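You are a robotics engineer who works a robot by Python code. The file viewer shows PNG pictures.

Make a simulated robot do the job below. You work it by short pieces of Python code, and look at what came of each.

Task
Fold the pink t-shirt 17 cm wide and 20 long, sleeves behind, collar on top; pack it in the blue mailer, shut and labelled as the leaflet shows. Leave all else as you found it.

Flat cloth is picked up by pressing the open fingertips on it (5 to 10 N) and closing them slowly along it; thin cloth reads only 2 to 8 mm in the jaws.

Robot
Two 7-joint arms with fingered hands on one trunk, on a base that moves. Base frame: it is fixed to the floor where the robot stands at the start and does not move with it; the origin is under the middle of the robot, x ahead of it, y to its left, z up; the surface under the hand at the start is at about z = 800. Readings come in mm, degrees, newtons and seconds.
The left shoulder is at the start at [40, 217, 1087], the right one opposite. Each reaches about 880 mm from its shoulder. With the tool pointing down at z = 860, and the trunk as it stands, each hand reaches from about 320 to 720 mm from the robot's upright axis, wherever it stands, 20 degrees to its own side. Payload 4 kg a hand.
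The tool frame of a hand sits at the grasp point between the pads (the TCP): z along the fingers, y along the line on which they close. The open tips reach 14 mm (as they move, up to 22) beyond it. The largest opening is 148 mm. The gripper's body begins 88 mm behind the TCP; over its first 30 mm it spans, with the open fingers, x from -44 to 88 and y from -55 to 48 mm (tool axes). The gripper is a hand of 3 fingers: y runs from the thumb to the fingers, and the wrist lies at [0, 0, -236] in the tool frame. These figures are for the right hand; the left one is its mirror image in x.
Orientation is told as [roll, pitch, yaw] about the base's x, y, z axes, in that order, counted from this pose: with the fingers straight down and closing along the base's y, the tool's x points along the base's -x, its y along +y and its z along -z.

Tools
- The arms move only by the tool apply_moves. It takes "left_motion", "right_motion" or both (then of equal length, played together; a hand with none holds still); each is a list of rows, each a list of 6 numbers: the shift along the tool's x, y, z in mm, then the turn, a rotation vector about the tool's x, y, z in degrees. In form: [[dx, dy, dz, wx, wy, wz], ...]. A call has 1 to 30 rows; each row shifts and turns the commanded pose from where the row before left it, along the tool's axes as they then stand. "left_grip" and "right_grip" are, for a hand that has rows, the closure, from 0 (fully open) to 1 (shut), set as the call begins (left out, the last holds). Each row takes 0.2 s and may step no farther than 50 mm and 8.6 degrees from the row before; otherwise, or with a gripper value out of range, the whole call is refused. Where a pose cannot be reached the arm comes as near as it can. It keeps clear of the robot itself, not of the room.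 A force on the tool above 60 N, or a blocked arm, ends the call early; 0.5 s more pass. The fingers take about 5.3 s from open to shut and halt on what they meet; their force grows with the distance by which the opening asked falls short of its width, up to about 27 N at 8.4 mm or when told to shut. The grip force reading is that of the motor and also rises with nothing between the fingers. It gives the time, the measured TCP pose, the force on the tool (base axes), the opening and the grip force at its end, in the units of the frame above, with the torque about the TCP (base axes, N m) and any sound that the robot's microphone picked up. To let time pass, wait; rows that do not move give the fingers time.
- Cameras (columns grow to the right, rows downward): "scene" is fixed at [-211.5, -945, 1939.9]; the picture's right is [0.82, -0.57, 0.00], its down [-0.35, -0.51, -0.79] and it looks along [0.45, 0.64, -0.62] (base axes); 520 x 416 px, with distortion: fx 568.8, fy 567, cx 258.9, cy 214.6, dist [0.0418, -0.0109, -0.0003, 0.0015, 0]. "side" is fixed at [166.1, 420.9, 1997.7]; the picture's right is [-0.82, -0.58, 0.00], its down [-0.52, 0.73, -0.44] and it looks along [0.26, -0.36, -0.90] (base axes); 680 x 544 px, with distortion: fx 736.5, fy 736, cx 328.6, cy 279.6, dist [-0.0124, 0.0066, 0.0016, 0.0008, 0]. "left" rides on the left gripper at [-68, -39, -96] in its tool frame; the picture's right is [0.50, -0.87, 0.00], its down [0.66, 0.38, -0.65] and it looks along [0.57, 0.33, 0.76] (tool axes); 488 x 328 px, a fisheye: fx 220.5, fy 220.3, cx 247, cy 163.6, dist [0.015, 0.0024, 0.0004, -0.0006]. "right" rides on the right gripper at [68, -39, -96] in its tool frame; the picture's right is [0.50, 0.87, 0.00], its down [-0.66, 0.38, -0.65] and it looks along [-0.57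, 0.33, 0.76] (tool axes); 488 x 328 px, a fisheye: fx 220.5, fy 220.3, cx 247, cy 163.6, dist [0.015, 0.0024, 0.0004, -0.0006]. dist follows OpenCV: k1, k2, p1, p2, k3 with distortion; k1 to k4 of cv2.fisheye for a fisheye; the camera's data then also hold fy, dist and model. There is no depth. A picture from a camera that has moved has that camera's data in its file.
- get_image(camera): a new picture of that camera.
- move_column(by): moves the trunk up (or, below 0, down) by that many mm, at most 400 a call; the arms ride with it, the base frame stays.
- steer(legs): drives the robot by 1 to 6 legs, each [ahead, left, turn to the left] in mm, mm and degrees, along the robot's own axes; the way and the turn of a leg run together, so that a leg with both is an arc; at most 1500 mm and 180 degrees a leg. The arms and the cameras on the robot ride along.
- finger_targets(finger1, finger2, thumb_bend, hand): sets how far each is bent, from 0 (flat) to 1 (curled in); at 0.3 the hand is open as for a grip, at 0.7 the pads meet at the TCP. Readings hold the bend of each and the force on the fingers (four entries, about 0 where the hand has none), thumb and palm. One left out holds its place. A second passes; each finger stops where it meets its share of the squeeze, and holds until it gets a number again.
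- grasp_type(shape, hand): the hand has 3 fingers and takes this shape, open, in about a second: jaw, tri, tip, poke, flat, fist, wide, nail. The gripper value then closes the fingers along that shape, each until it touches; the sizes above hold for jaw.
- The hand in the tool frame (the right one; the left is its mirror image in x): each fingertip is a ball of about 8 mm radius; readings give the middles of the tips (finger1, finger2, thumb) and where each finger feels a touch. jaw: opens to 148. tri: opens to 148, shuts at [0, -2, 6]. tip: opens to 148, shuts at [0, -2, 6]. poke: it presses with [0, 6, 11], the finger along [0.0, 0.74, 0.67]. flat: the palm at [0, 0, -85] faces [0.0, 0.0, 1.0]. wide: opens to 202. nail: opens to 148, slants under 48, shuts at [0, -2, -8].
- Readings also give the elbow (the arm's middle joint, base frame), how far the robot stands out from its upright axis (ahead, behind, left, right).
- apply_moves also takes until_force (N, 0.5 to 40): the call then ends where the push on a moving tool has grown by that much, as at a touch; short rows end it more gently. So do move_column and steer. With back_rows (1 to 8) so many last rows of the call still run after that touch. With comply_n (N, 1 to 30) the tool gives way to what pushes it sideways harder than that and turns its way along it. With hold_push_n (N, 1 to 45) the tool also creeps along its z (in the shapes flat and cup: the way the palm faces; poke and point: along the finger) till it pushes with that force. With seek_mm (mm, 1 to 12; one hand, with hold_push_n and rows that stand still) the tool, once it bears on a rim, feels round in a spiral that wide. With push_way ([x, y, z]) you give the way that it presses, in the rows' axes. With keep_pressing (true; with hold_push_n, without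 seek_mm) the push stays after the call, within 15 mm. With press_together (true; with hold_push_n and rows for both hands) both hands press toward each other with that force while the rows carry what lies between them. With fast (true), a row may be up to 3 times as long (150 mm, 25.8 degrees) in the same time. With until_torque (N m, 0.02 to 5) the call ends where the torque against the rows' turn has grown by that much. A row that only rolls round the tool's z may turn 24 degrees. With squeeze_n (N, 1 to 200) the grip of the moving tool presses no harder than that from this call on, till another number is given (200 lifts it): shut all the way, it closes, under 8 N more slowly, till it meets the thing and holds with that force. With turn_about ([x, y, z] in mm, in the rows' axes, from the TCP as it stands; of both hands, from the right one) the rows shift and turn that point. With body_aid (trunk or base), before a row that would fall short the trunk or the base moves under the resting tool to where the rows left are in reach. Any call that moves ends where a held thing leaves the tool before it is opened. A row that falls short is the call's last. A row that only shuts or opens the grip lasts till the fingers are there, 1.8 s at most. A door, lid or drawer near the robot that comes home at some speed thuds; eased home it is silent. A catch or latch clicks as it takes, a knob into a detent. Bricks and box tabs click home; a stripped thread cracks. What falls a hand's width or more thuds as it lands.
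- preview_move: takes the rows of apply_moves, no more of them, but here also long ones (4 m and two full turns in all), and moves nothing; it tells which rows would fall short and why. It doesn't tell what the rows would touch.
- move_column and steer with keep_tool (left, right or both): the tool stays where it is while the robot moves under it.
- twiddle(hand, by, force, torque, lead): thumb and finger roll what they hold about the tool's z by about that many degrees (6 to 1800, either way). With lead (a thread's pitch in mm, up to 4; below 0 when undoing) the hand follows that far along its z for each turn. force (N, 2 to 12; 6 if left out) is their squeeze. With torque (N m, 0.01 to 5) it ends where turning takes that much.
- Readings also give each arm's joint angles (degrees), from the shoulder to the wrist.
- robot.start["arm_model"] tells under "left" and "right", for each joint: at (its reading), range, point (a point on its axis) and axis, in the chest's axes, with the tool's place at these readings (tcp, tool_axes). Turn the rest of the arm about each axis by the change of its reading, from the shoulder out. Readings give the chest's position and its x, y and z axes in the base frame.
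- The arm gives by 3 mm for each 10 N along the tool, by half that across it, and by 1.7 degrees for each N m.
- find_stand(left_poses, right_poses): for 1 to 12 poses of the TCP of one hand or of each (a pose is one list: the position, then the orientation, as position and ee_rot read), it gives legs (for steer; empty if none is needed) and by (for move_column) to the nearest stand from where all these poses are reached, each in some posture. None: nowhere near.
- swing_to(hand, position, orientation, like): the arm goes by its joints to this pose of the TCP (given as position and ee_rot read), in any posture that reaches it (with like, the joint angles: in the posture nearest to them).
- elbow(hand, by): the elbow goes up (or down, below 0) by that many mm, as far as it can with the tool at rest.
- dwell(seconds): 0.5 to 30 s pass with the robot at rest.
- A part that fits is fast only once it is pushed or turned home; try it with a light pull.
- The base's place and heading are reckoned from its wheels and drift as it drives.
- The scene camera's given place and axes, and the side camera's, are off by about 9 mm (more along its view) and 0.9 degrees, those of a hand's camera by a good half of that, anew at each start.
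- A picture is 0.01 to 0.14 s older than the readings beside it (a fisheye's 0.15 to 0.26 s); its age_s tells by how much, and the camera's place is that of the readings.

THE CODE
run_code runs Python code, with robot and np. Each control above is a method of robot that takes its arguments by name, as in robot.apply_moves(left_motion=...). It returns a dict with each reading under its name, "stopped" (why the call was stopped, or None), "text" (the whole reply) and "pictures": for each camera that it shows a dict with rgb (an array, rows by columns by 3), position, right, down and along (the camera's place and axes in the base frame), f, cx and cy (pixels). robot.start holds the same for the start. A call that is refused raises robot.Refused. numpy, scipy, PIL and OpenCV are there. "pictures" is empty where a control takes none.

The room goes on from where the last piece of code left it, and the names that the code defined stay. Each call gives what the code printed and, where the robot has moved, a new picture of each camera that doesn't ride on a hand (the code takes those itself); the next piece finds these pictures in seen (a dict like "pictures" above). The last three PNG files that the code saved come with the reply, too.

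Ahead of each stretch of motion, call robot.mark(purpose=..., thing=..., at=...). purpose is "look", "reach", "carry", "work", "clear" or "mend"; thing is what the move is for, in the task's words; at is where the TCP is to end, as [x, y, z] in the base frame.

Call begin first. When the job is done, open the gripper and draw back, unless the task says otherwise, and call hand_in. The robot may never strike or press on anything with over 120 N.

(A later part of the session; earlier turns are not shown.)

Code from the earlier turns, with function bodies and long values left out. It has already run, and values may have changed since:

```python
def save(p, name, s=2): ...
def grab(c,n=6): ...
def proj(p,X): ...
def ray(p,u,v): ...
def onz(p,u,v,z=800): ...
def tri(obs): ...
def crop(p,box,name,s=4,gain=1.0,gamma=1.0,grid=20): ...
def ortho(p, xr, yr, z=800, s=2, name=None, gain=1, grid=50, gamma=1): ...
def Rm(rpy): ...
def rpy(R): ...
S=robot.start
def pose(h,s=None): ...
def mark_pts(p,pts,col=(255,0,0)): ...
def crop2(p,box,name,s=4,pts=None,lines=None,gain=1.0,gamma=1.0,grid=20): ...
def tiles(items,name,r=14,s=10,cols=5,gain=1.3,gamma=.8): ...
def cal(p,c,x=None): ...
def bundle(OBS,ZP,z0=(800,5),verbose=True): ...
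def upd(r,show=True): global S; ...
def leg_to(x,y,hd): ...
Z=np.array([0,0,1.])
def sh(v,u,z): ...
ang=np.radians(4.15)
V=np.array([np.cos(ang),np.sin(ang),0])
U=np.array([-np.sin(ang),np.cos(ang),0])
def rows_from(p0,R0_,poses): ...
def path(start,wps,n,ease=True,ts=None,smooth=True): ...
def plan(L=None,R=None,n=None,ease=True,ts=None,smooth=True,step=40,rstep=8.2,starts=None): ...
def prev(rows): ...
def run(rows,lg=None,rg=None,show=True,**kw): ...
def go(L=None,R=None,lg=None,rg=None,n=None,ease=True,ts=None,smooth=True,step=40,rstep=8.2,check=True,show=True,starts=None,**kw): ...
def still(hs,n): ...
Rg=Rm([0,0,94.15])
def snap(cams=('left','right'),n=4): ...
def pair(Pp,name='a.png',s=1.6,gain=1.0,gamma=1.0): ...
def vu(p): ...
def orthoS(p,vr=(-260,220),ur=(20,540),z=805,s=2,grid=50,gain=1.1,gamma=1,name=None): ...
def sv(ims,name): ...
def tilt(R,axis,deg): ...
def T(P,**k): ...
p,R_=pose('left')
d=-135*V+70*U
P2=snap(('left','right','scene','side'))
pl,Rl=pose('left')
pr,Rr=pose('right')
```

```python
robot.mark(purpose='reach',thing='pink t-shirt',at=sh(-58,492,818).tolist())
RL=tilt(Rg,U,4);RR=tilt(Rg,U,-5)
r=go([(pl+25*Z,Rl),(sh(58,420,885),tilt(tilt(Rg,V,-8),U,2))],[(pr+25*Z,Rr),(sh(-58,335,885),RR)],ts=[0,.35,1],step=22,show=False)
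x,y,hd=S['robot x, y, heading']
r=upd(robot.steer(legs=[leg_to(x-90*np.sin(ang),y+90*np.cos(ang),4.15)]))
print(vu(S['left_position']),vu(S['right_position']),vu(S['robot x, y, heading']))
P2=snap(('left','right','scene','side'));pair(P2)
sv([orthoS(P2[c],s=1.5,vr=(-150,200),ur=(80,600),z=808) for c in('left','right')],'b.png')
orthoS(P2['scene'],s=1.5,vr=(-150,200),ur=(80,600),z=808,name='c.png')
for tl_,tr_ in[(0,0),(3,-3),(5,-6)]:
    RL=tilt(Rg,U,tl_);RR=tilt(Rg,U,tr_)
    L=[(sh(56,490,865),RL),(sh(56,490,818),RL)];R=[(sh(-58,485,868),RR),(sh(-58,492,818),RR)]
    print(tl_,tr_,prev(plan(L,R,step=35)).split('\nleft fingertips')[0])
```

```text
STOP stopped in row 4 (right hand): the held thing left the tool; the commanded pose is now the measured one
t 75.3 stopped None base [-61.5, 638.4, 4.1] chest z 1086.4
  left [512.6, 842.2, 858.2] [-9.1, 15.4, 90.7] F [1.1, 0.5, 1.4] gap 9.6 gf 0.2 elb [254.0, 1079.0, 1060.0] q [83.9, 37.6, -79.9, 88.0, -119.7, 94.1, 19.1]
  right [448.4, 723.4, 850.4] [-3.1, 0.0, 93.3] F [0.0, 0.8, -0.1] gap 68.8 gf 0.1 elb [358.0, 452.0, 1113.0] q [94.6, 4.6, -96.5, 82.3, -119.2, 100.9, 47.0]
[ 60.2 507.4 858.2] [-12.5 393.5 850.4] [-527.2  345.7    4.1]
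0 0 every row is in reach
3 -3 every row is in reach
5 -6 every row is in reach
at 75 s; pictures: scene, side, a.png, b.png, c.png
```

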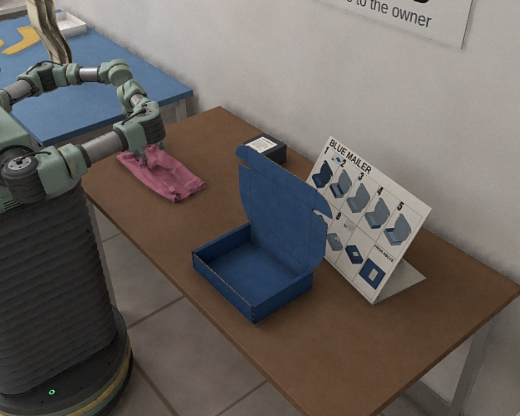

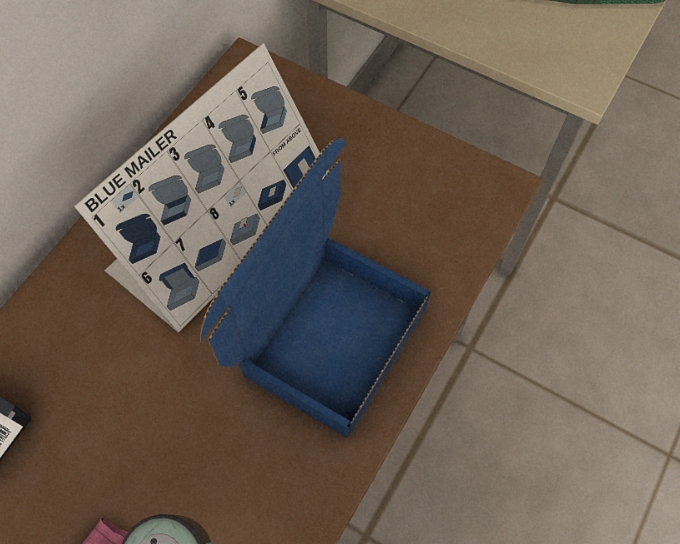

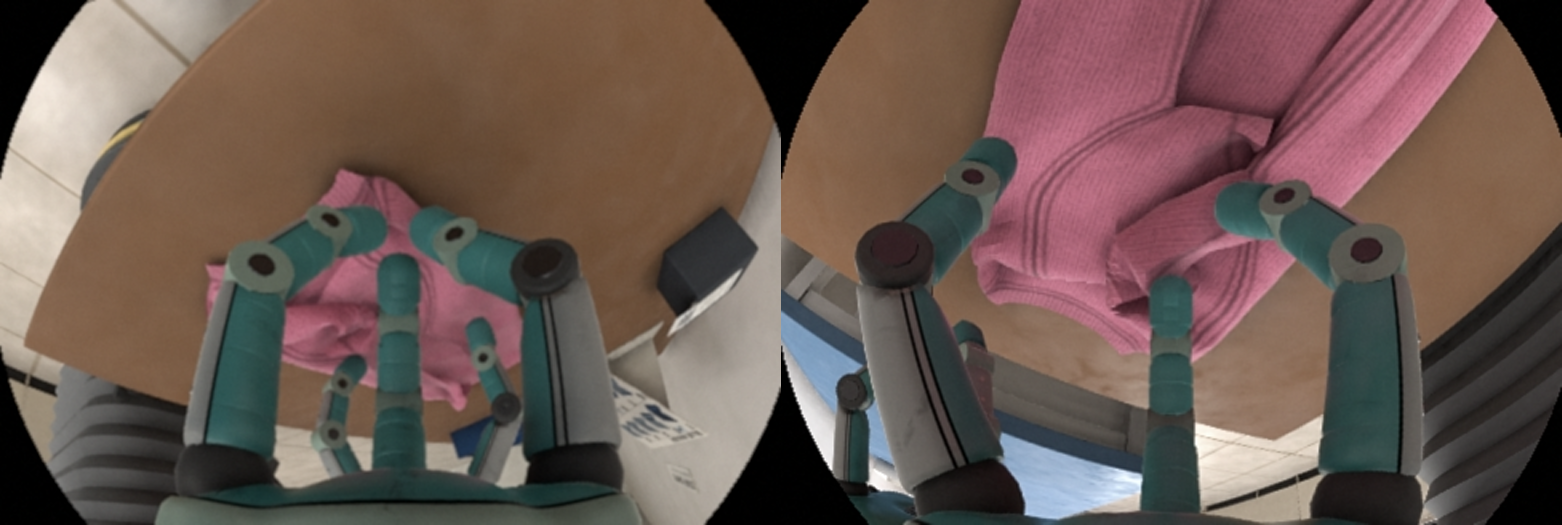

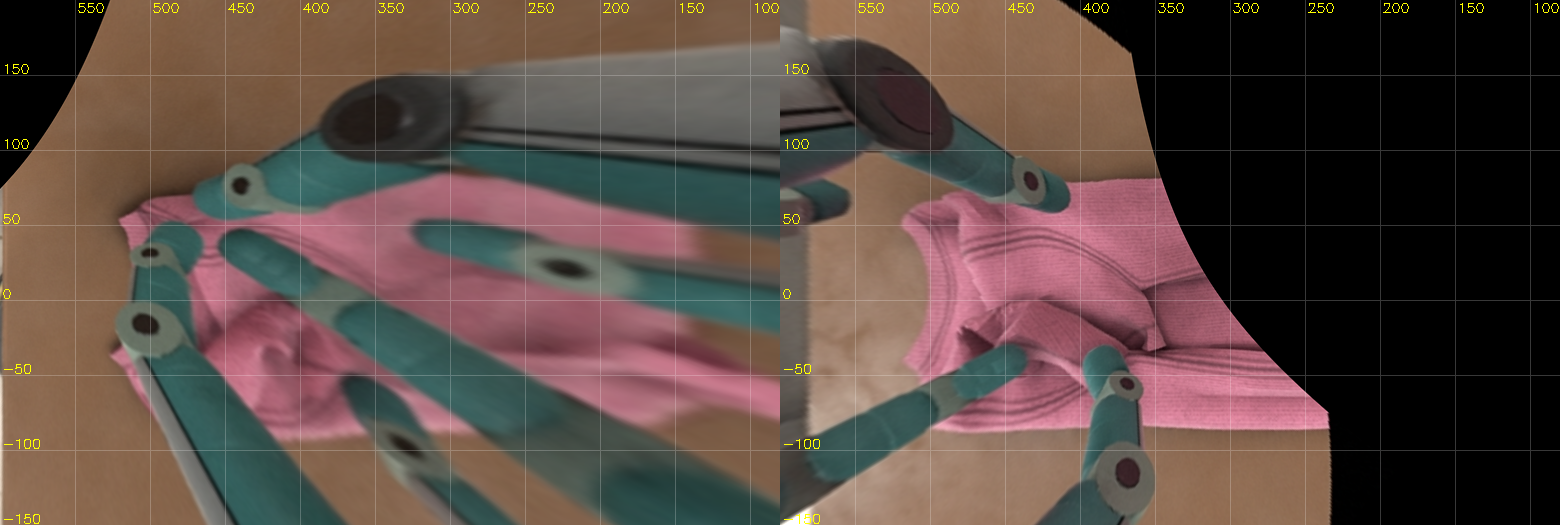

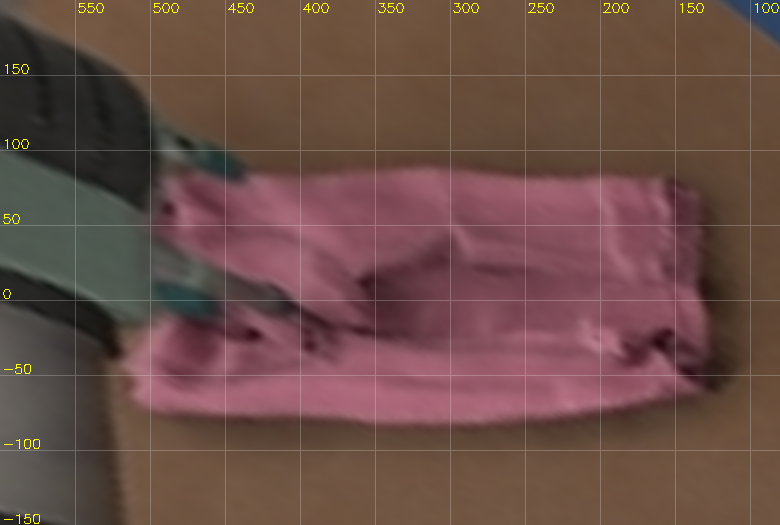

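```python
_run=run
def run(rows,lg=None,rg=None,show=True,allow=False,**kw):
    r=_run(rows,lg,rg,show,**kw)
    if r['stopped'] and not allow and not any(k in kw for k in('until_force','until_torque')): raise Exception('stopped: '+str(r['stopped']))
    return r
RL=tilt(Rg,U,3);RR=tilt(Rg,U,-4)
L=[(sh(60,500,866),tilt(RL,V,-6)),(sh(56,492,856),RL),(sh(54,490,836),RL)];R=[(sh(-45,420,868),RR),(sh(-61,484,862),RR),(sh(-61,492,836),RR)]
robot.mark(purpose='reach',thing='pink t-shirt',at=sh(-61,492,818).tolist())
r=go(L,R,lg=.76,rg=.76,ts=[0,.4,.78,1],n=11)
P2=snap(('left','right'));pair(P2)
sv([orthoS(P2[c],s=2.5,vr=(-130,130),ur=(330,600),z=808) for c in('left','right')],'b.png')
```

```text
t 78.6 stopped None base [-61.5, 638.4, 4.1] chest z 1086.4
  left [507.5, 824.4, 836.0] [3.0, 0.1, 94.0] F [0.3, 0.5, 1.0] gap 34.0 gf 0.0 elb [300.0, 1002.0, 1087.0] q [90.3, 23.8, -92.9, 73.8, -121.6, 108.3, 15.2]
  right [393.4, 818.2, 835.9] [-3.7, 0.0, 94.3] F [0.1, -0.3, -0.1] gap 35.1 gf 0.0 elb [342.0, 539.0, 1102.0] q [93.0, -9.2, -96.6, 77.0, -120.6, 100.5, 54.9]
  * left joints allow a turn about the tool's z of [190.0, -180.0]
  * right joints allow a turn about the tool's z of [140.0, -230.0]
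at 79 s; pictures: scene, side, a.png, b.png
```

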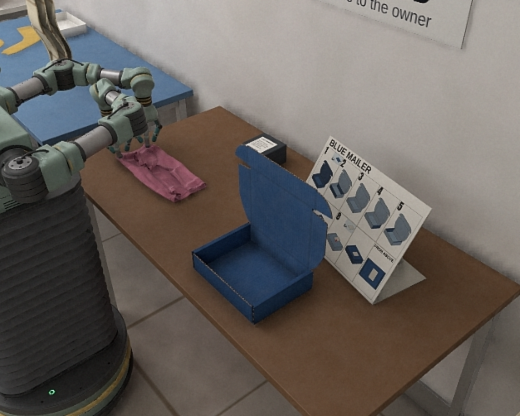

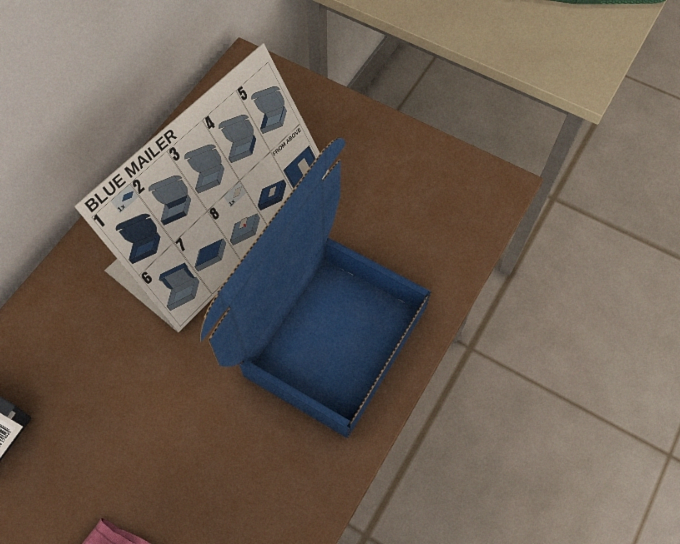

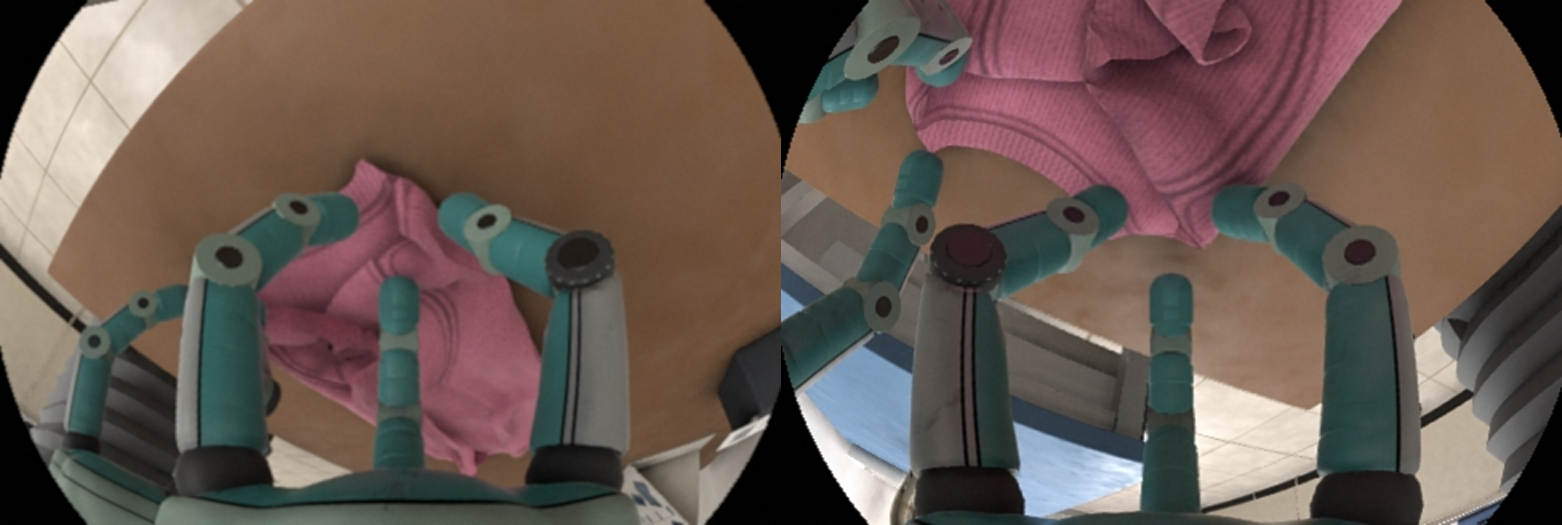

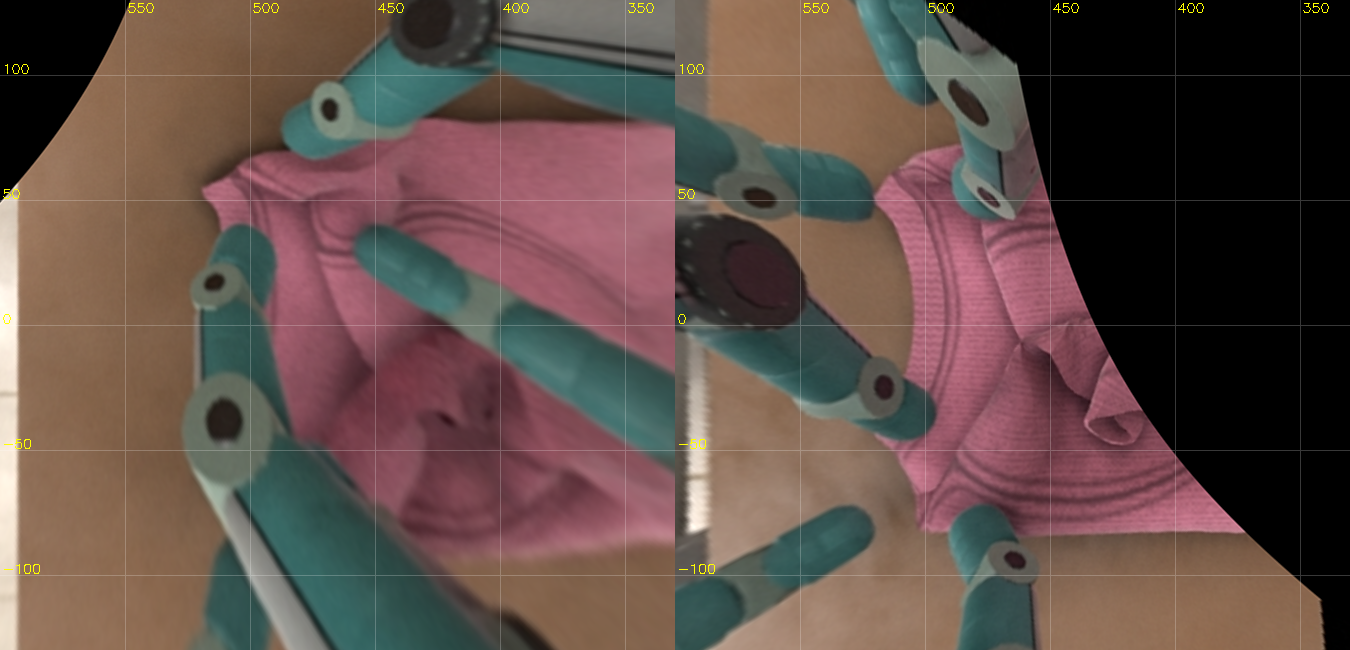

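```python
r=go([(sh(53,488,820),RL)],[(sh(-61,490,820),RR)],n=3,show=False)
r=run(still(['left','right'],4),hold_push_n=6,show=False)
r=run(still(['left','right'],8),lg=1,rg=1,hold_push_n=6)
print(vu(S['left_position']),vu(S['right_position']),S['left_fingertips'],S['right_fingertips'])
P2=snap();pair(P2)
```

```text
t 84.2 stopped None base [-61.5, 638.4, 4.1] chest z 1086.4
  left [506.7, 822.5, 817.5] [3.0, 0.2, 94.0] F [0.5, -0.1, 5.8] gap 0.0 gf 27.2 elb [300.0, 1001.0, 1075.0] q [88.3, 23.6, -92.9, 73.5, -122.1, 106.4, 16.1]
  right [394.6, 816.3, 817.7] [-4.5, -0.1, 94.3] F [0.5, 0.9, 5.9] gap 0.0 gf 27.2 elb [343.0, 537.0, 1090.0] q [91.1, -8.9, -97.7, 77.5, -122.2, 98.6, 56.4]
  * left_mean force [0.43, 0.01, 5.43]
  * right_mean force [0.73, 0.66, 5.52]
  * left joints allow a turn about the tool's z of [190.0, -170.0]
  * right joints allow a turn about the tool's z of [140.0, -230.0]
[ 52.9 488.2 817.5] [-59.4 490.1 817.7] [[-7.2, 7.4, 5.3], [9.9, 6.5, 5.2], [0.3, -8.0, 7.2]] [[9.0, 5.4, 4.5], [-7.5, 5.6, 7.1], [-0.3, -6.5, 7.0]]
at 84 s; pictures: scene, side, a.png
```

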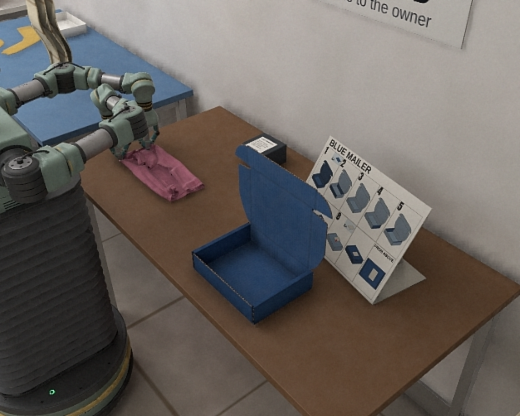

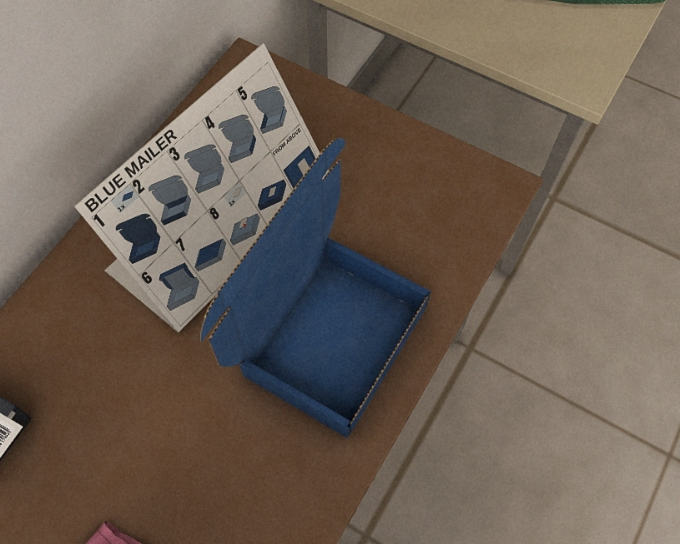

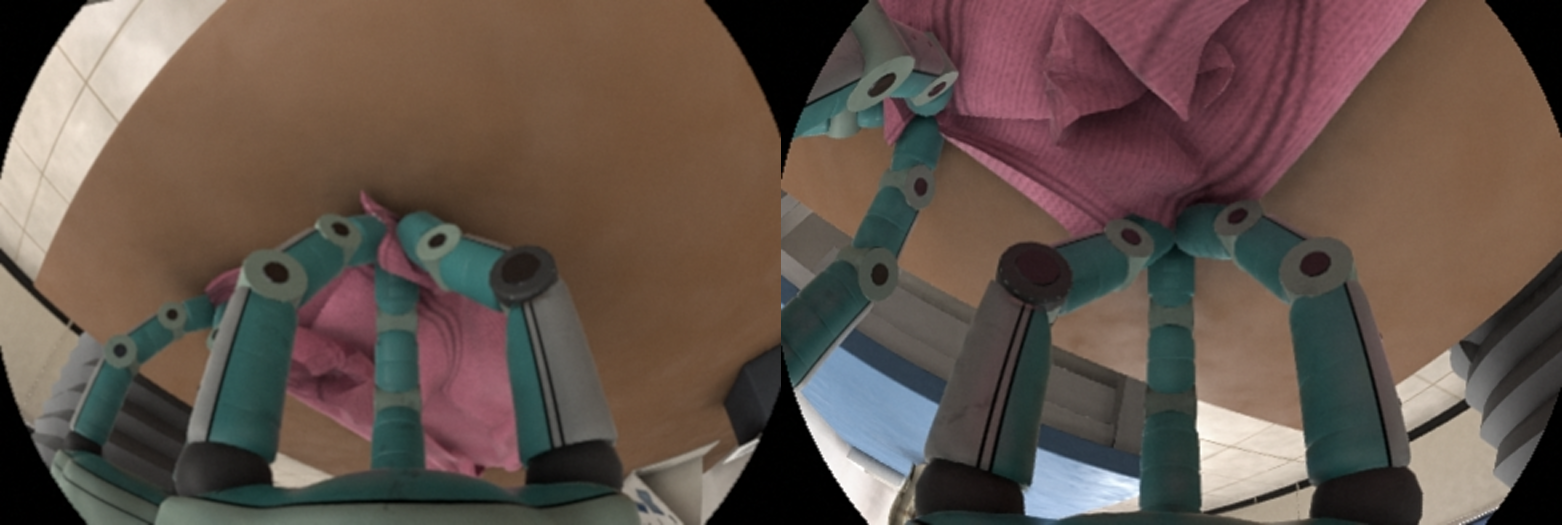

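```python
def RLf(a,t=5): return tilt(tilt(Rg,U,t),V,a)
def RRf(a,t=-6): return tilt(tilt(Rg,U,t),V,a)
print((RLf(30)@[0,0,-236])@U)
robot.mark(purpose='work',thing='pink t-shirt',at=sh(-59,160,845).tolist())
L=[(sh(53,480,858),RLf(12)),(sh(53,440,925),RLf(33))];R=[(sh(-59,481,858),RRf(12)),(sh(-59,440,925),RRf(33))]
r=go(L,R,step=16)
P2=snap(('left','right','scene'));pair(P2)
crop(P2['scene'],(90,110,230,220),'c.png',8,1.2,1.2)
```

```text
-117.550974374826
t 87.6 stopped None base [-61.5, 638.4, 4.1] chest z 1086.4
  left [510.8, 773.8, 922.2] [5.0, -33.5, 94.3] F [-0.3, -0.5, 0.7] gap 0.0 gf 27.1 elb [318.0, 817.0, 1167.0] q [105.2, -6.4, -120.4, 49.1, -125.2, 133.9, -0.7]
  right [398.3, 766.7, 921.7] [-5.9, -33.0, 93.9] F [0.7, 0.4, -0.8] gap 0.0 gf 27.1 elb [354.0, 366.0, 1060.0] q [84.5, 18.0, -76.3, 106.3, -120.7, 82.8, 65.8]
  * left joints allow a turn about the tool's z of [170.0, -190.0]
  * right joints allow a turn about the tool's z of [140.0, -240.0]
at 93 s; pictures: scene, side, a.png, c.png
```

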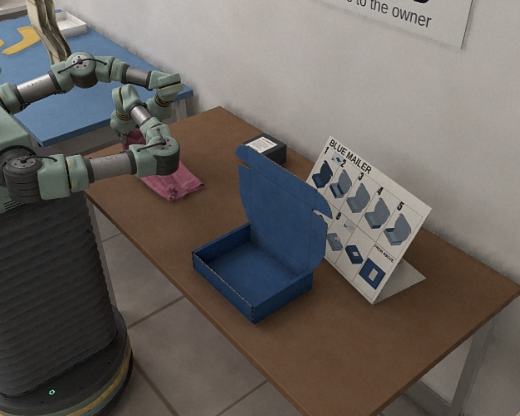

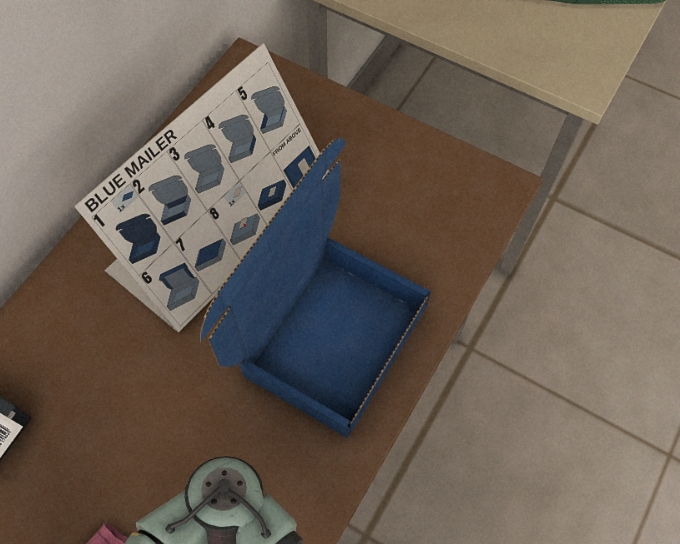

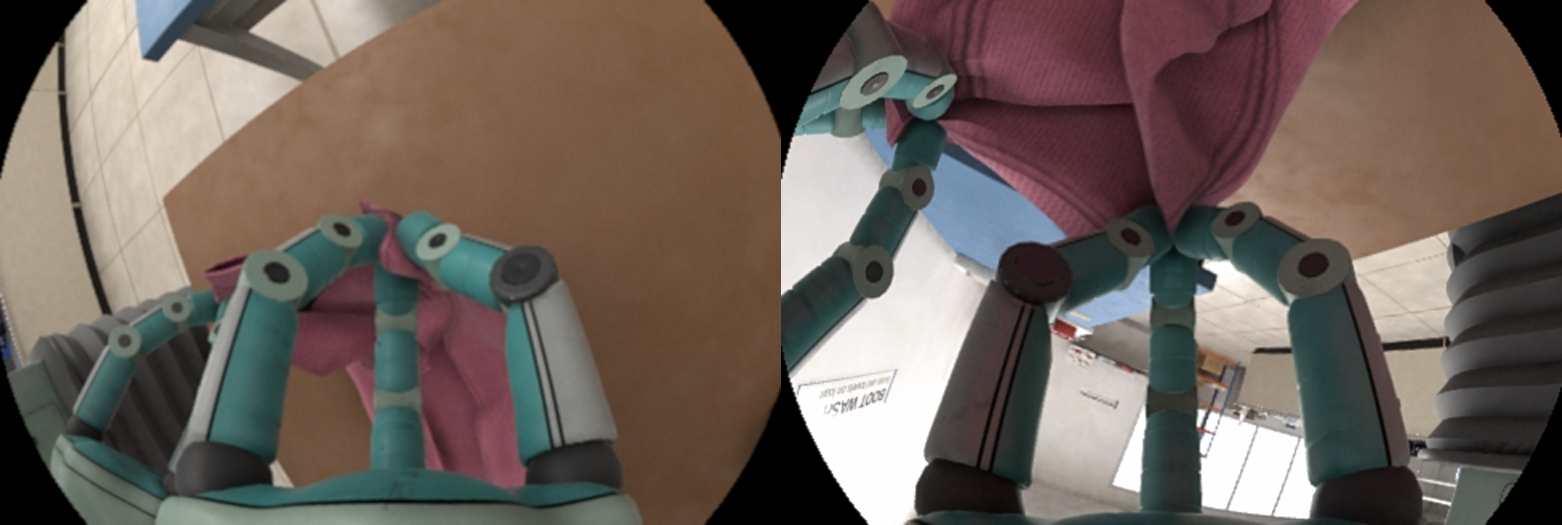

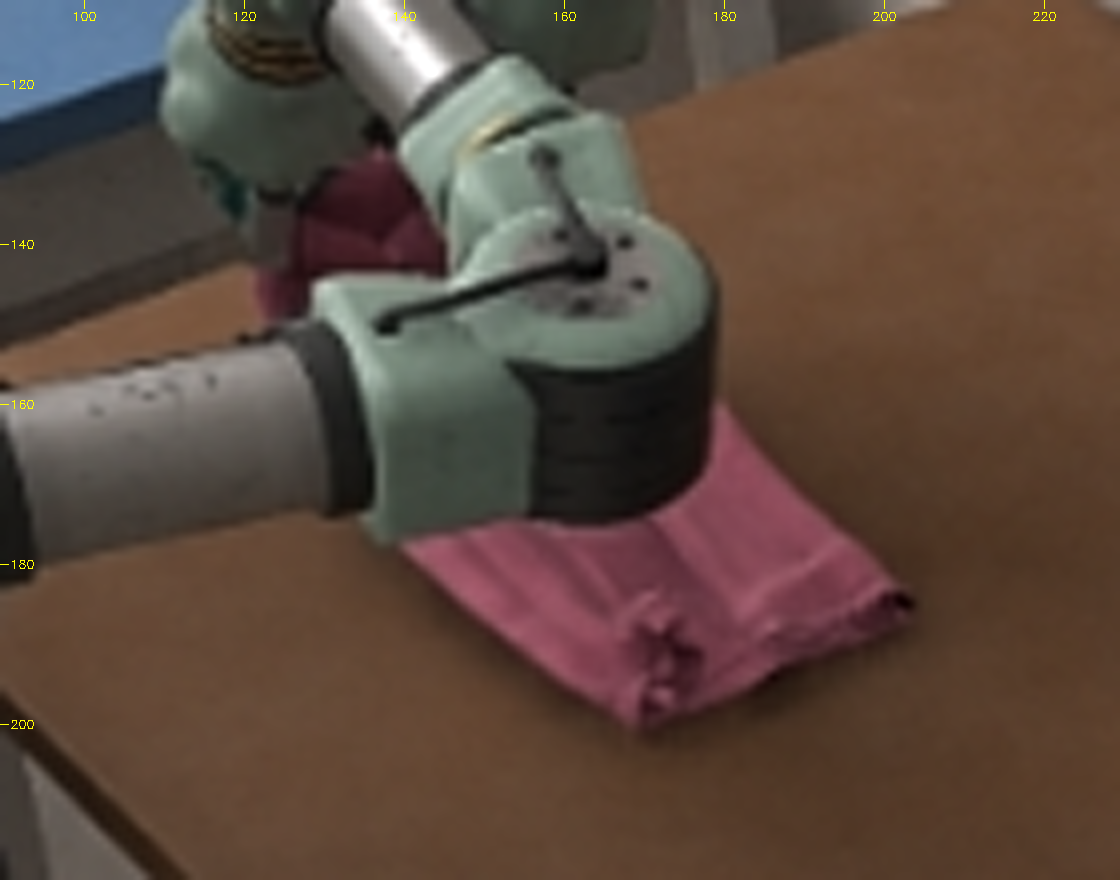

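```python
x,y,hd=S['robot x, y, heading']
r=upd(robot.steer(legs=[leg_to(x+245*np.sin(ang),y-245*np.cos(ang),4.15)]))
print(vu(S['left_position']),vu(S['right_position']),vu(S['robot x, y, heading']))
P2=snap(('left','right','scene','side'));pair(P2)
crop(P2['scene'],(90,110,260,230),'c.png',7,1.2,1.2)
sv([orthoS(P2[c],s=1.5,vr=(-150,200),ur=(50,500),z=808) for c in('left','right')],'b.png')
```

```text
t 97.5 stopped None base [-47.3, 400.1, 3.9] chest z 1086.4
  left [528.3, 526.5, 922.3] [4.9, -33.5, 94.2] F [-0.5, -1.0, 0.0] gap 0.0 gf 26.8 elb [336.0, 571.0, 1167.0] q [105.2, -6.4, -120.4, 49.1, -125.1, 133.9, -0.7]
  right [416.0, 519.7, 922.0] [-5.9, -33.0, 93.7] F [0.3, 0.8, -1.0] gap 0.0 gf 26.5 elb [371.0, 120.0, 1060.0] q [84.5, 18.1, -76.3, 106.3, -120.7, 82.8, 65.8]
[ 53.  191.4 922.3] [-59.5 192.7 922. ] [-530.3  107.     3.9]
at 98 s; pictures: scene, side, a.png, c.png, b.png
```

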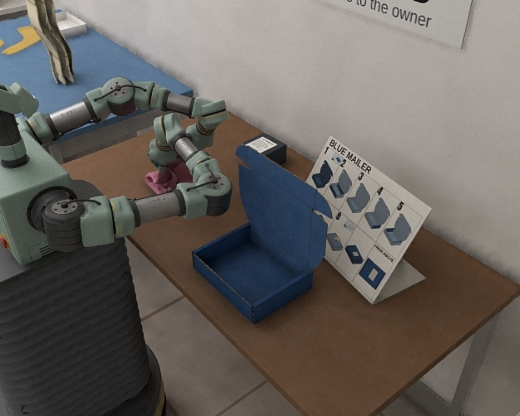

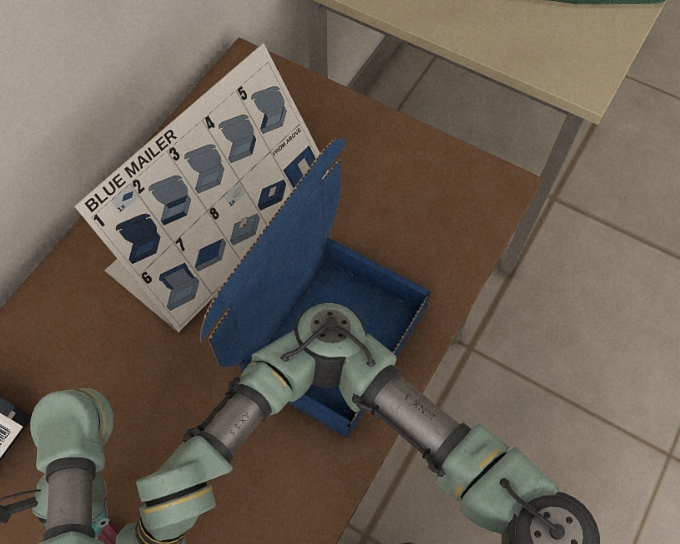

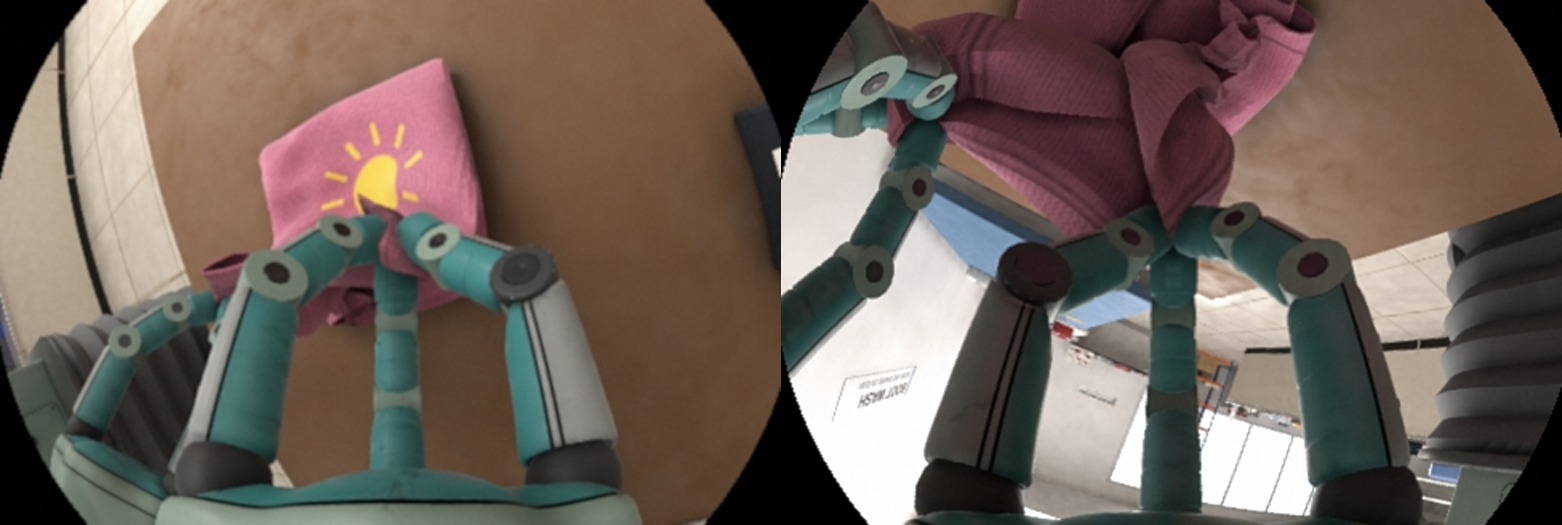

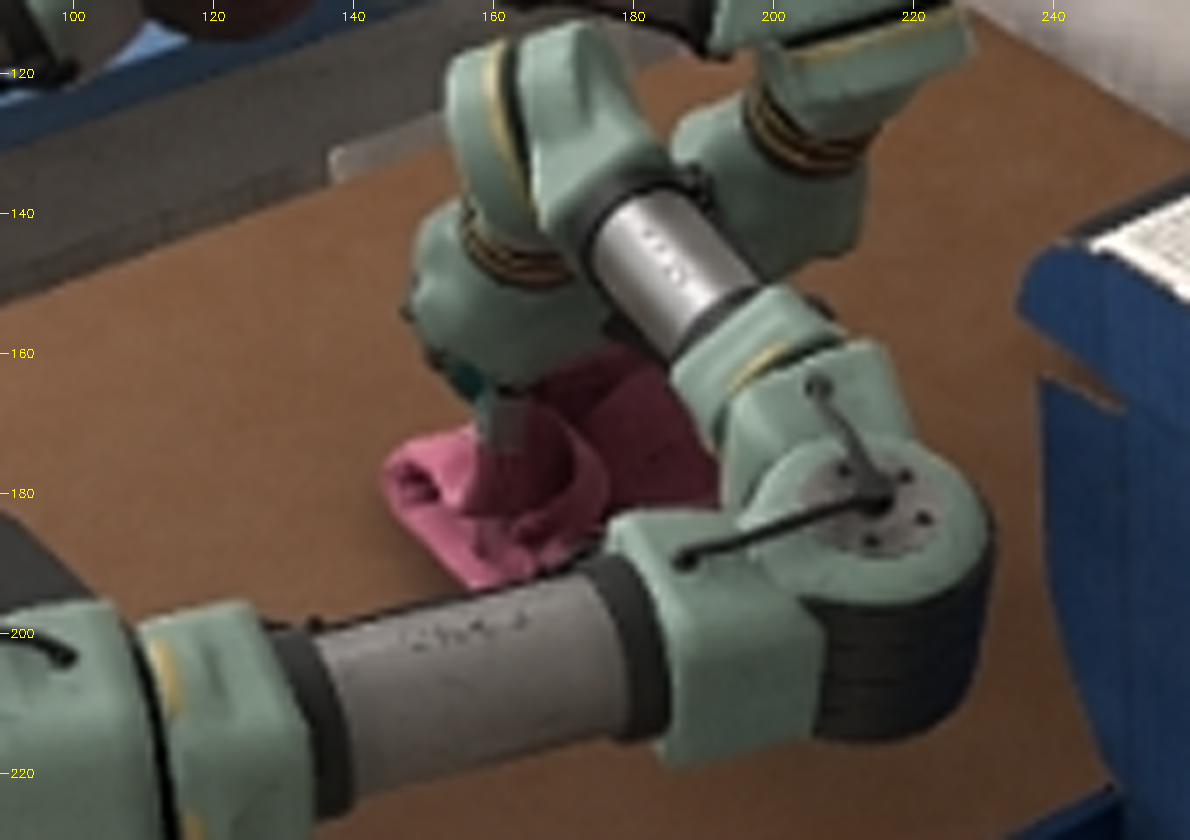

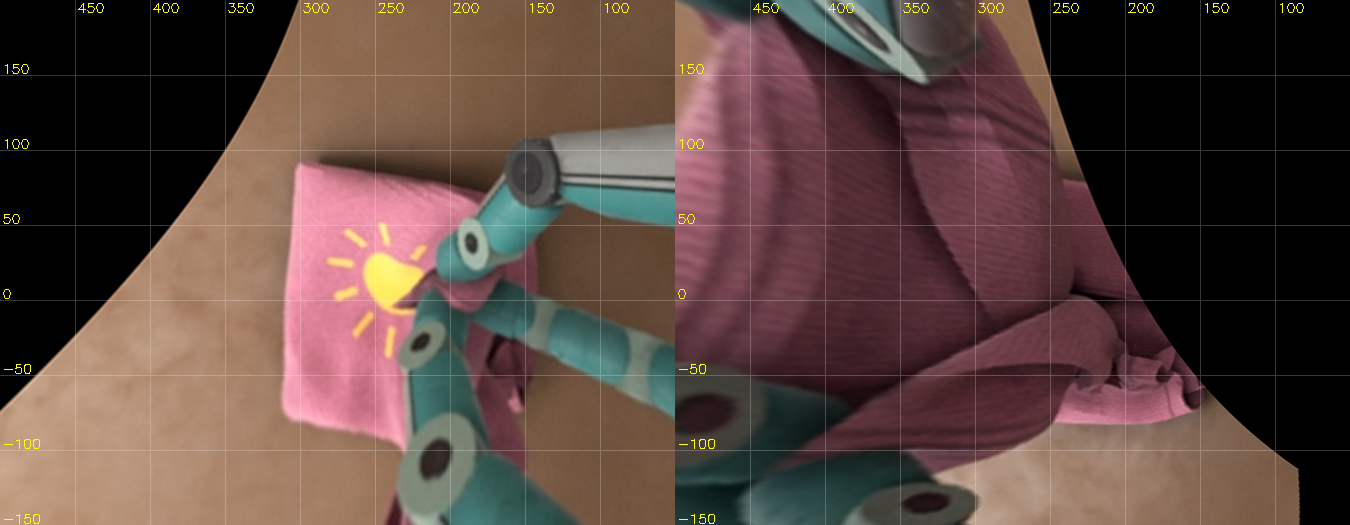

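```python
for a in(45,42,38,33):
    L=[(sh(55,168,885),RLf((33+a)/2,3)),(sh(55,156,846),RLf(a,2))];R=[(sh(-57,169,885),RRf((33+a)/2,-7)),(sh(-57,158,846),RRf(a,-8))]
    t=prev(plan(L,R,step=14))
    if 'every row' in t: break
print(a,t)
robot.mark(purpose='work',thing='pink t-shirt',at=R[-1][0].tolist())
r=go(L,R,step=14)
P2=snap(('left','right','scene','side'));pair(P2)
crop(P2['scene'],(90,110,260,230),'c.png',7,1.2,1.2)
orthoS(P2['left'],s=2.5,vr=(-150,150),ur=(50,400),z=822,name='b.png')
```

```text
45 every row is in reach
left fingertips at the last pose, as now bent (base frame): [[526.0, 501.0, 847.0], [526.0, 489.0, 836.0], [540.0, 498.0, 841.0]]
right fingertips at the last pose, as now bent (base frame): [[417.0, 484.0, 836.0], [417.0, 495.0, 846.0], [429.0, 491.0, 842.0]]
t 100.7 stopped None base [-47.3, 400.3, 3.9] chest z 1086.4
  left [532.9, 491.5, 846.4] [1.9, -45.2, 94.4] F [-0.4, -0.8, 1.1] gap 0.4 gf 26.8 elb [321.0, 477.0, 1077.0] q [91.8, -22.4, -133.4, 26.7, -130.1, 134.7, -6.5]
  right [421.0, 485.8, 845.6] [-8.1, -45.0, 94.3] F [0.3, 0.9, -0.1] gap 0.0 gf 27.1 elb [331.0, 52.0, 964.0] q [66.9, 28.8, -73.2, 112.0, -124.8, 66.2, 63.2]
  * left joints allow a turn about the tool's z of [170.0, -190.0]
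  * right joints allow a turn about the tool's z of [150.0, -340.0]
at 101 s; pictures: scene, side, a.png, c.png, b.png
```

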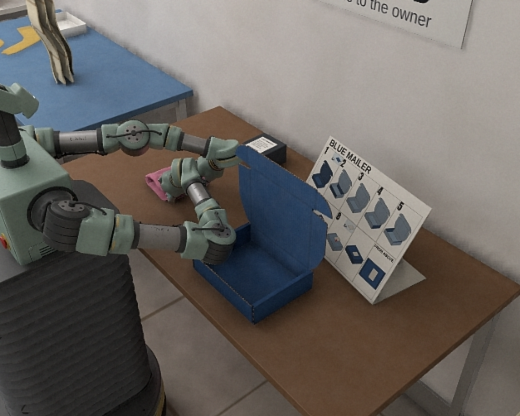

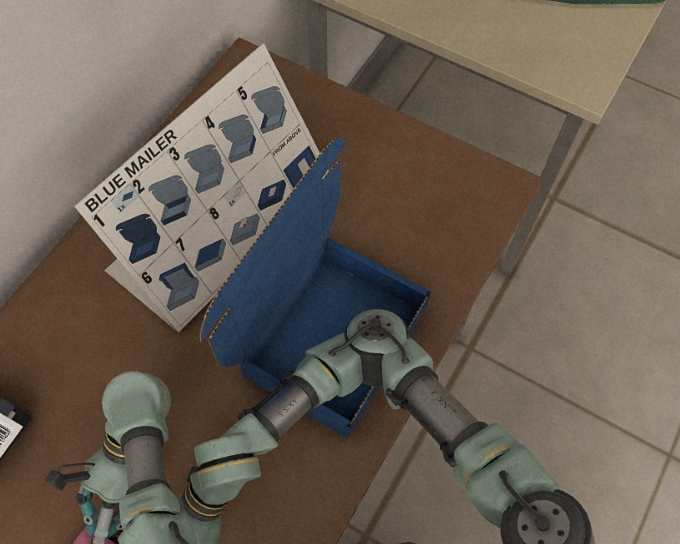

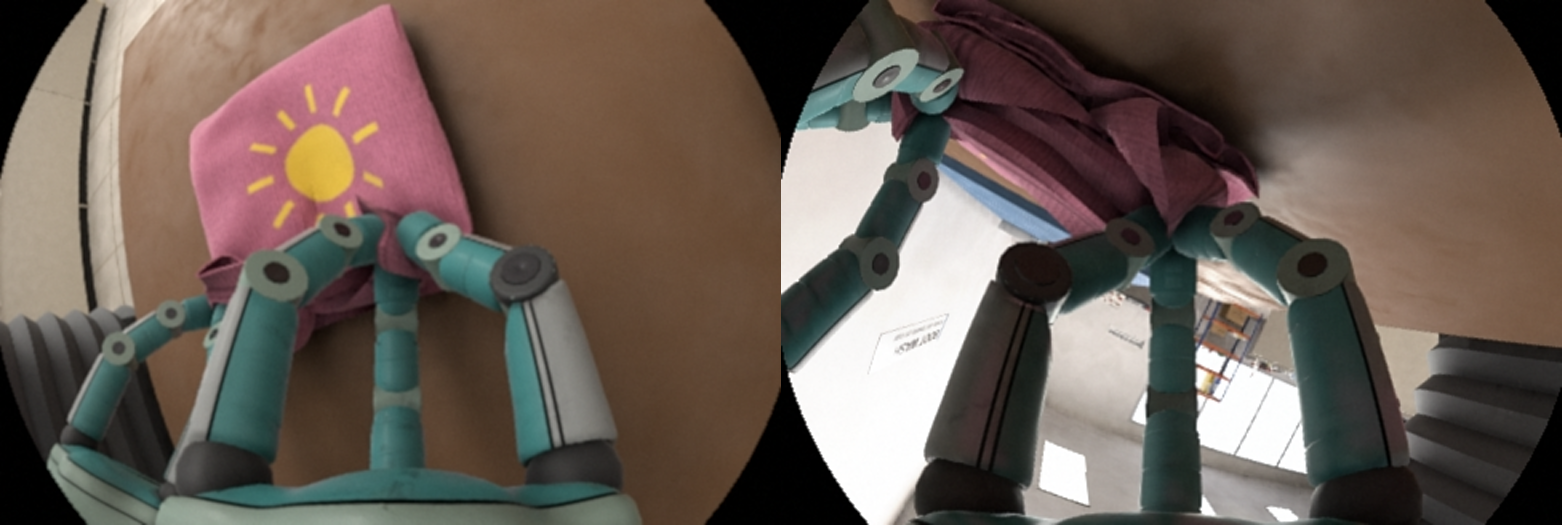

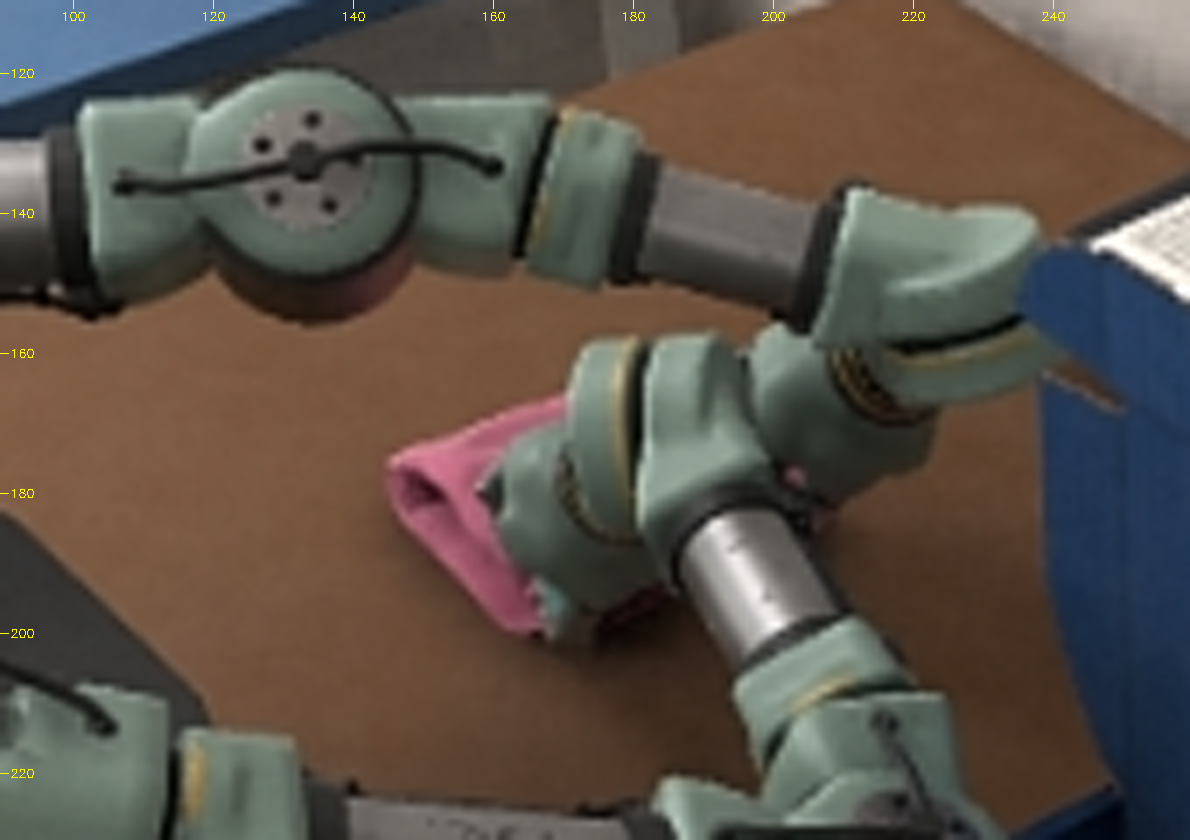

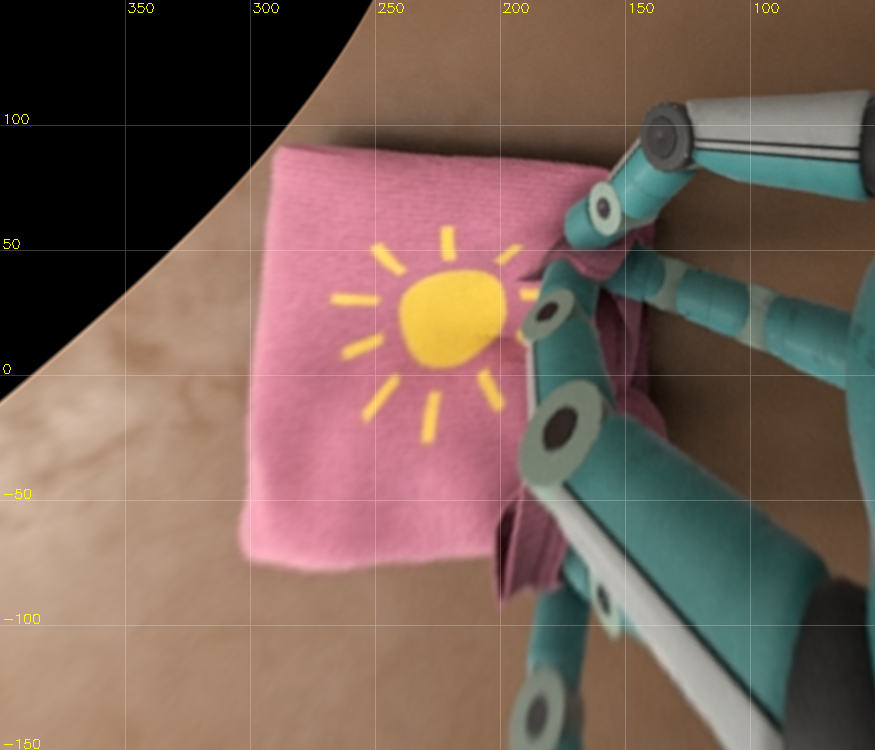

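```python
robot.mark(purpose='clear',thing='pink t-shirt',at=sh(-62,150,900).tolist())
r=go([(sh(57,140,848),RLf(38,2))],[(sh(-59,142,848),RRf(38,-8))],lg=.8,rg=.8,n=6,ease=False,show=False)
r=go([(sh(60,118,868),RLf(24,3)),(sh(60,135,905),RLf(8,3))],[(sh(-62,120,868),RRf(24,-8)),(sh(-62,135,905),RRf(8,-8))],step=16)
P2=snap(('left','right','scene','side'));pair(P2)
crop(P2['scene'],(110,130,240,230),'c.png',8,1.2,1.2)
sv([orthoS(P2[c],s=2,vr=(-150,150),ur=(30,380),z=822) for c in('left','right')],'b.png')
```

```text
t 105.3 stopped None base [-47.3, 400.3, 3.9] chest z 1086.1
  left [539.9, 471.5, 904.8] [3.1, -8.0, 94.1] F [0.1, 0.4, 0.9] gap 30.3 gf 0.1 elb [343.0, 629.0, 1138.0] q [98.6, 3.1, -96.8, 56.3, -123.2, 120.7, 11.6]
  right [417.6, 463.1, 905.3] [-8.2, -7.8, 94.1] F [0.0, 0.1, -0.5] gap 29.6 gf 0.1 elb [373.0, 150.0, 1129.0] q [96.6, 13.5, -88.5, 104.1, -122.8, 100.8, 60.3]
  * left joints allow a turn about the tool's z of [180.0, -180.0]
  * right joints allow a turn about the tool's z of [140.0, -240.0]
at 105 s; pictures: scene, side, a.png, c.png, b.png
```

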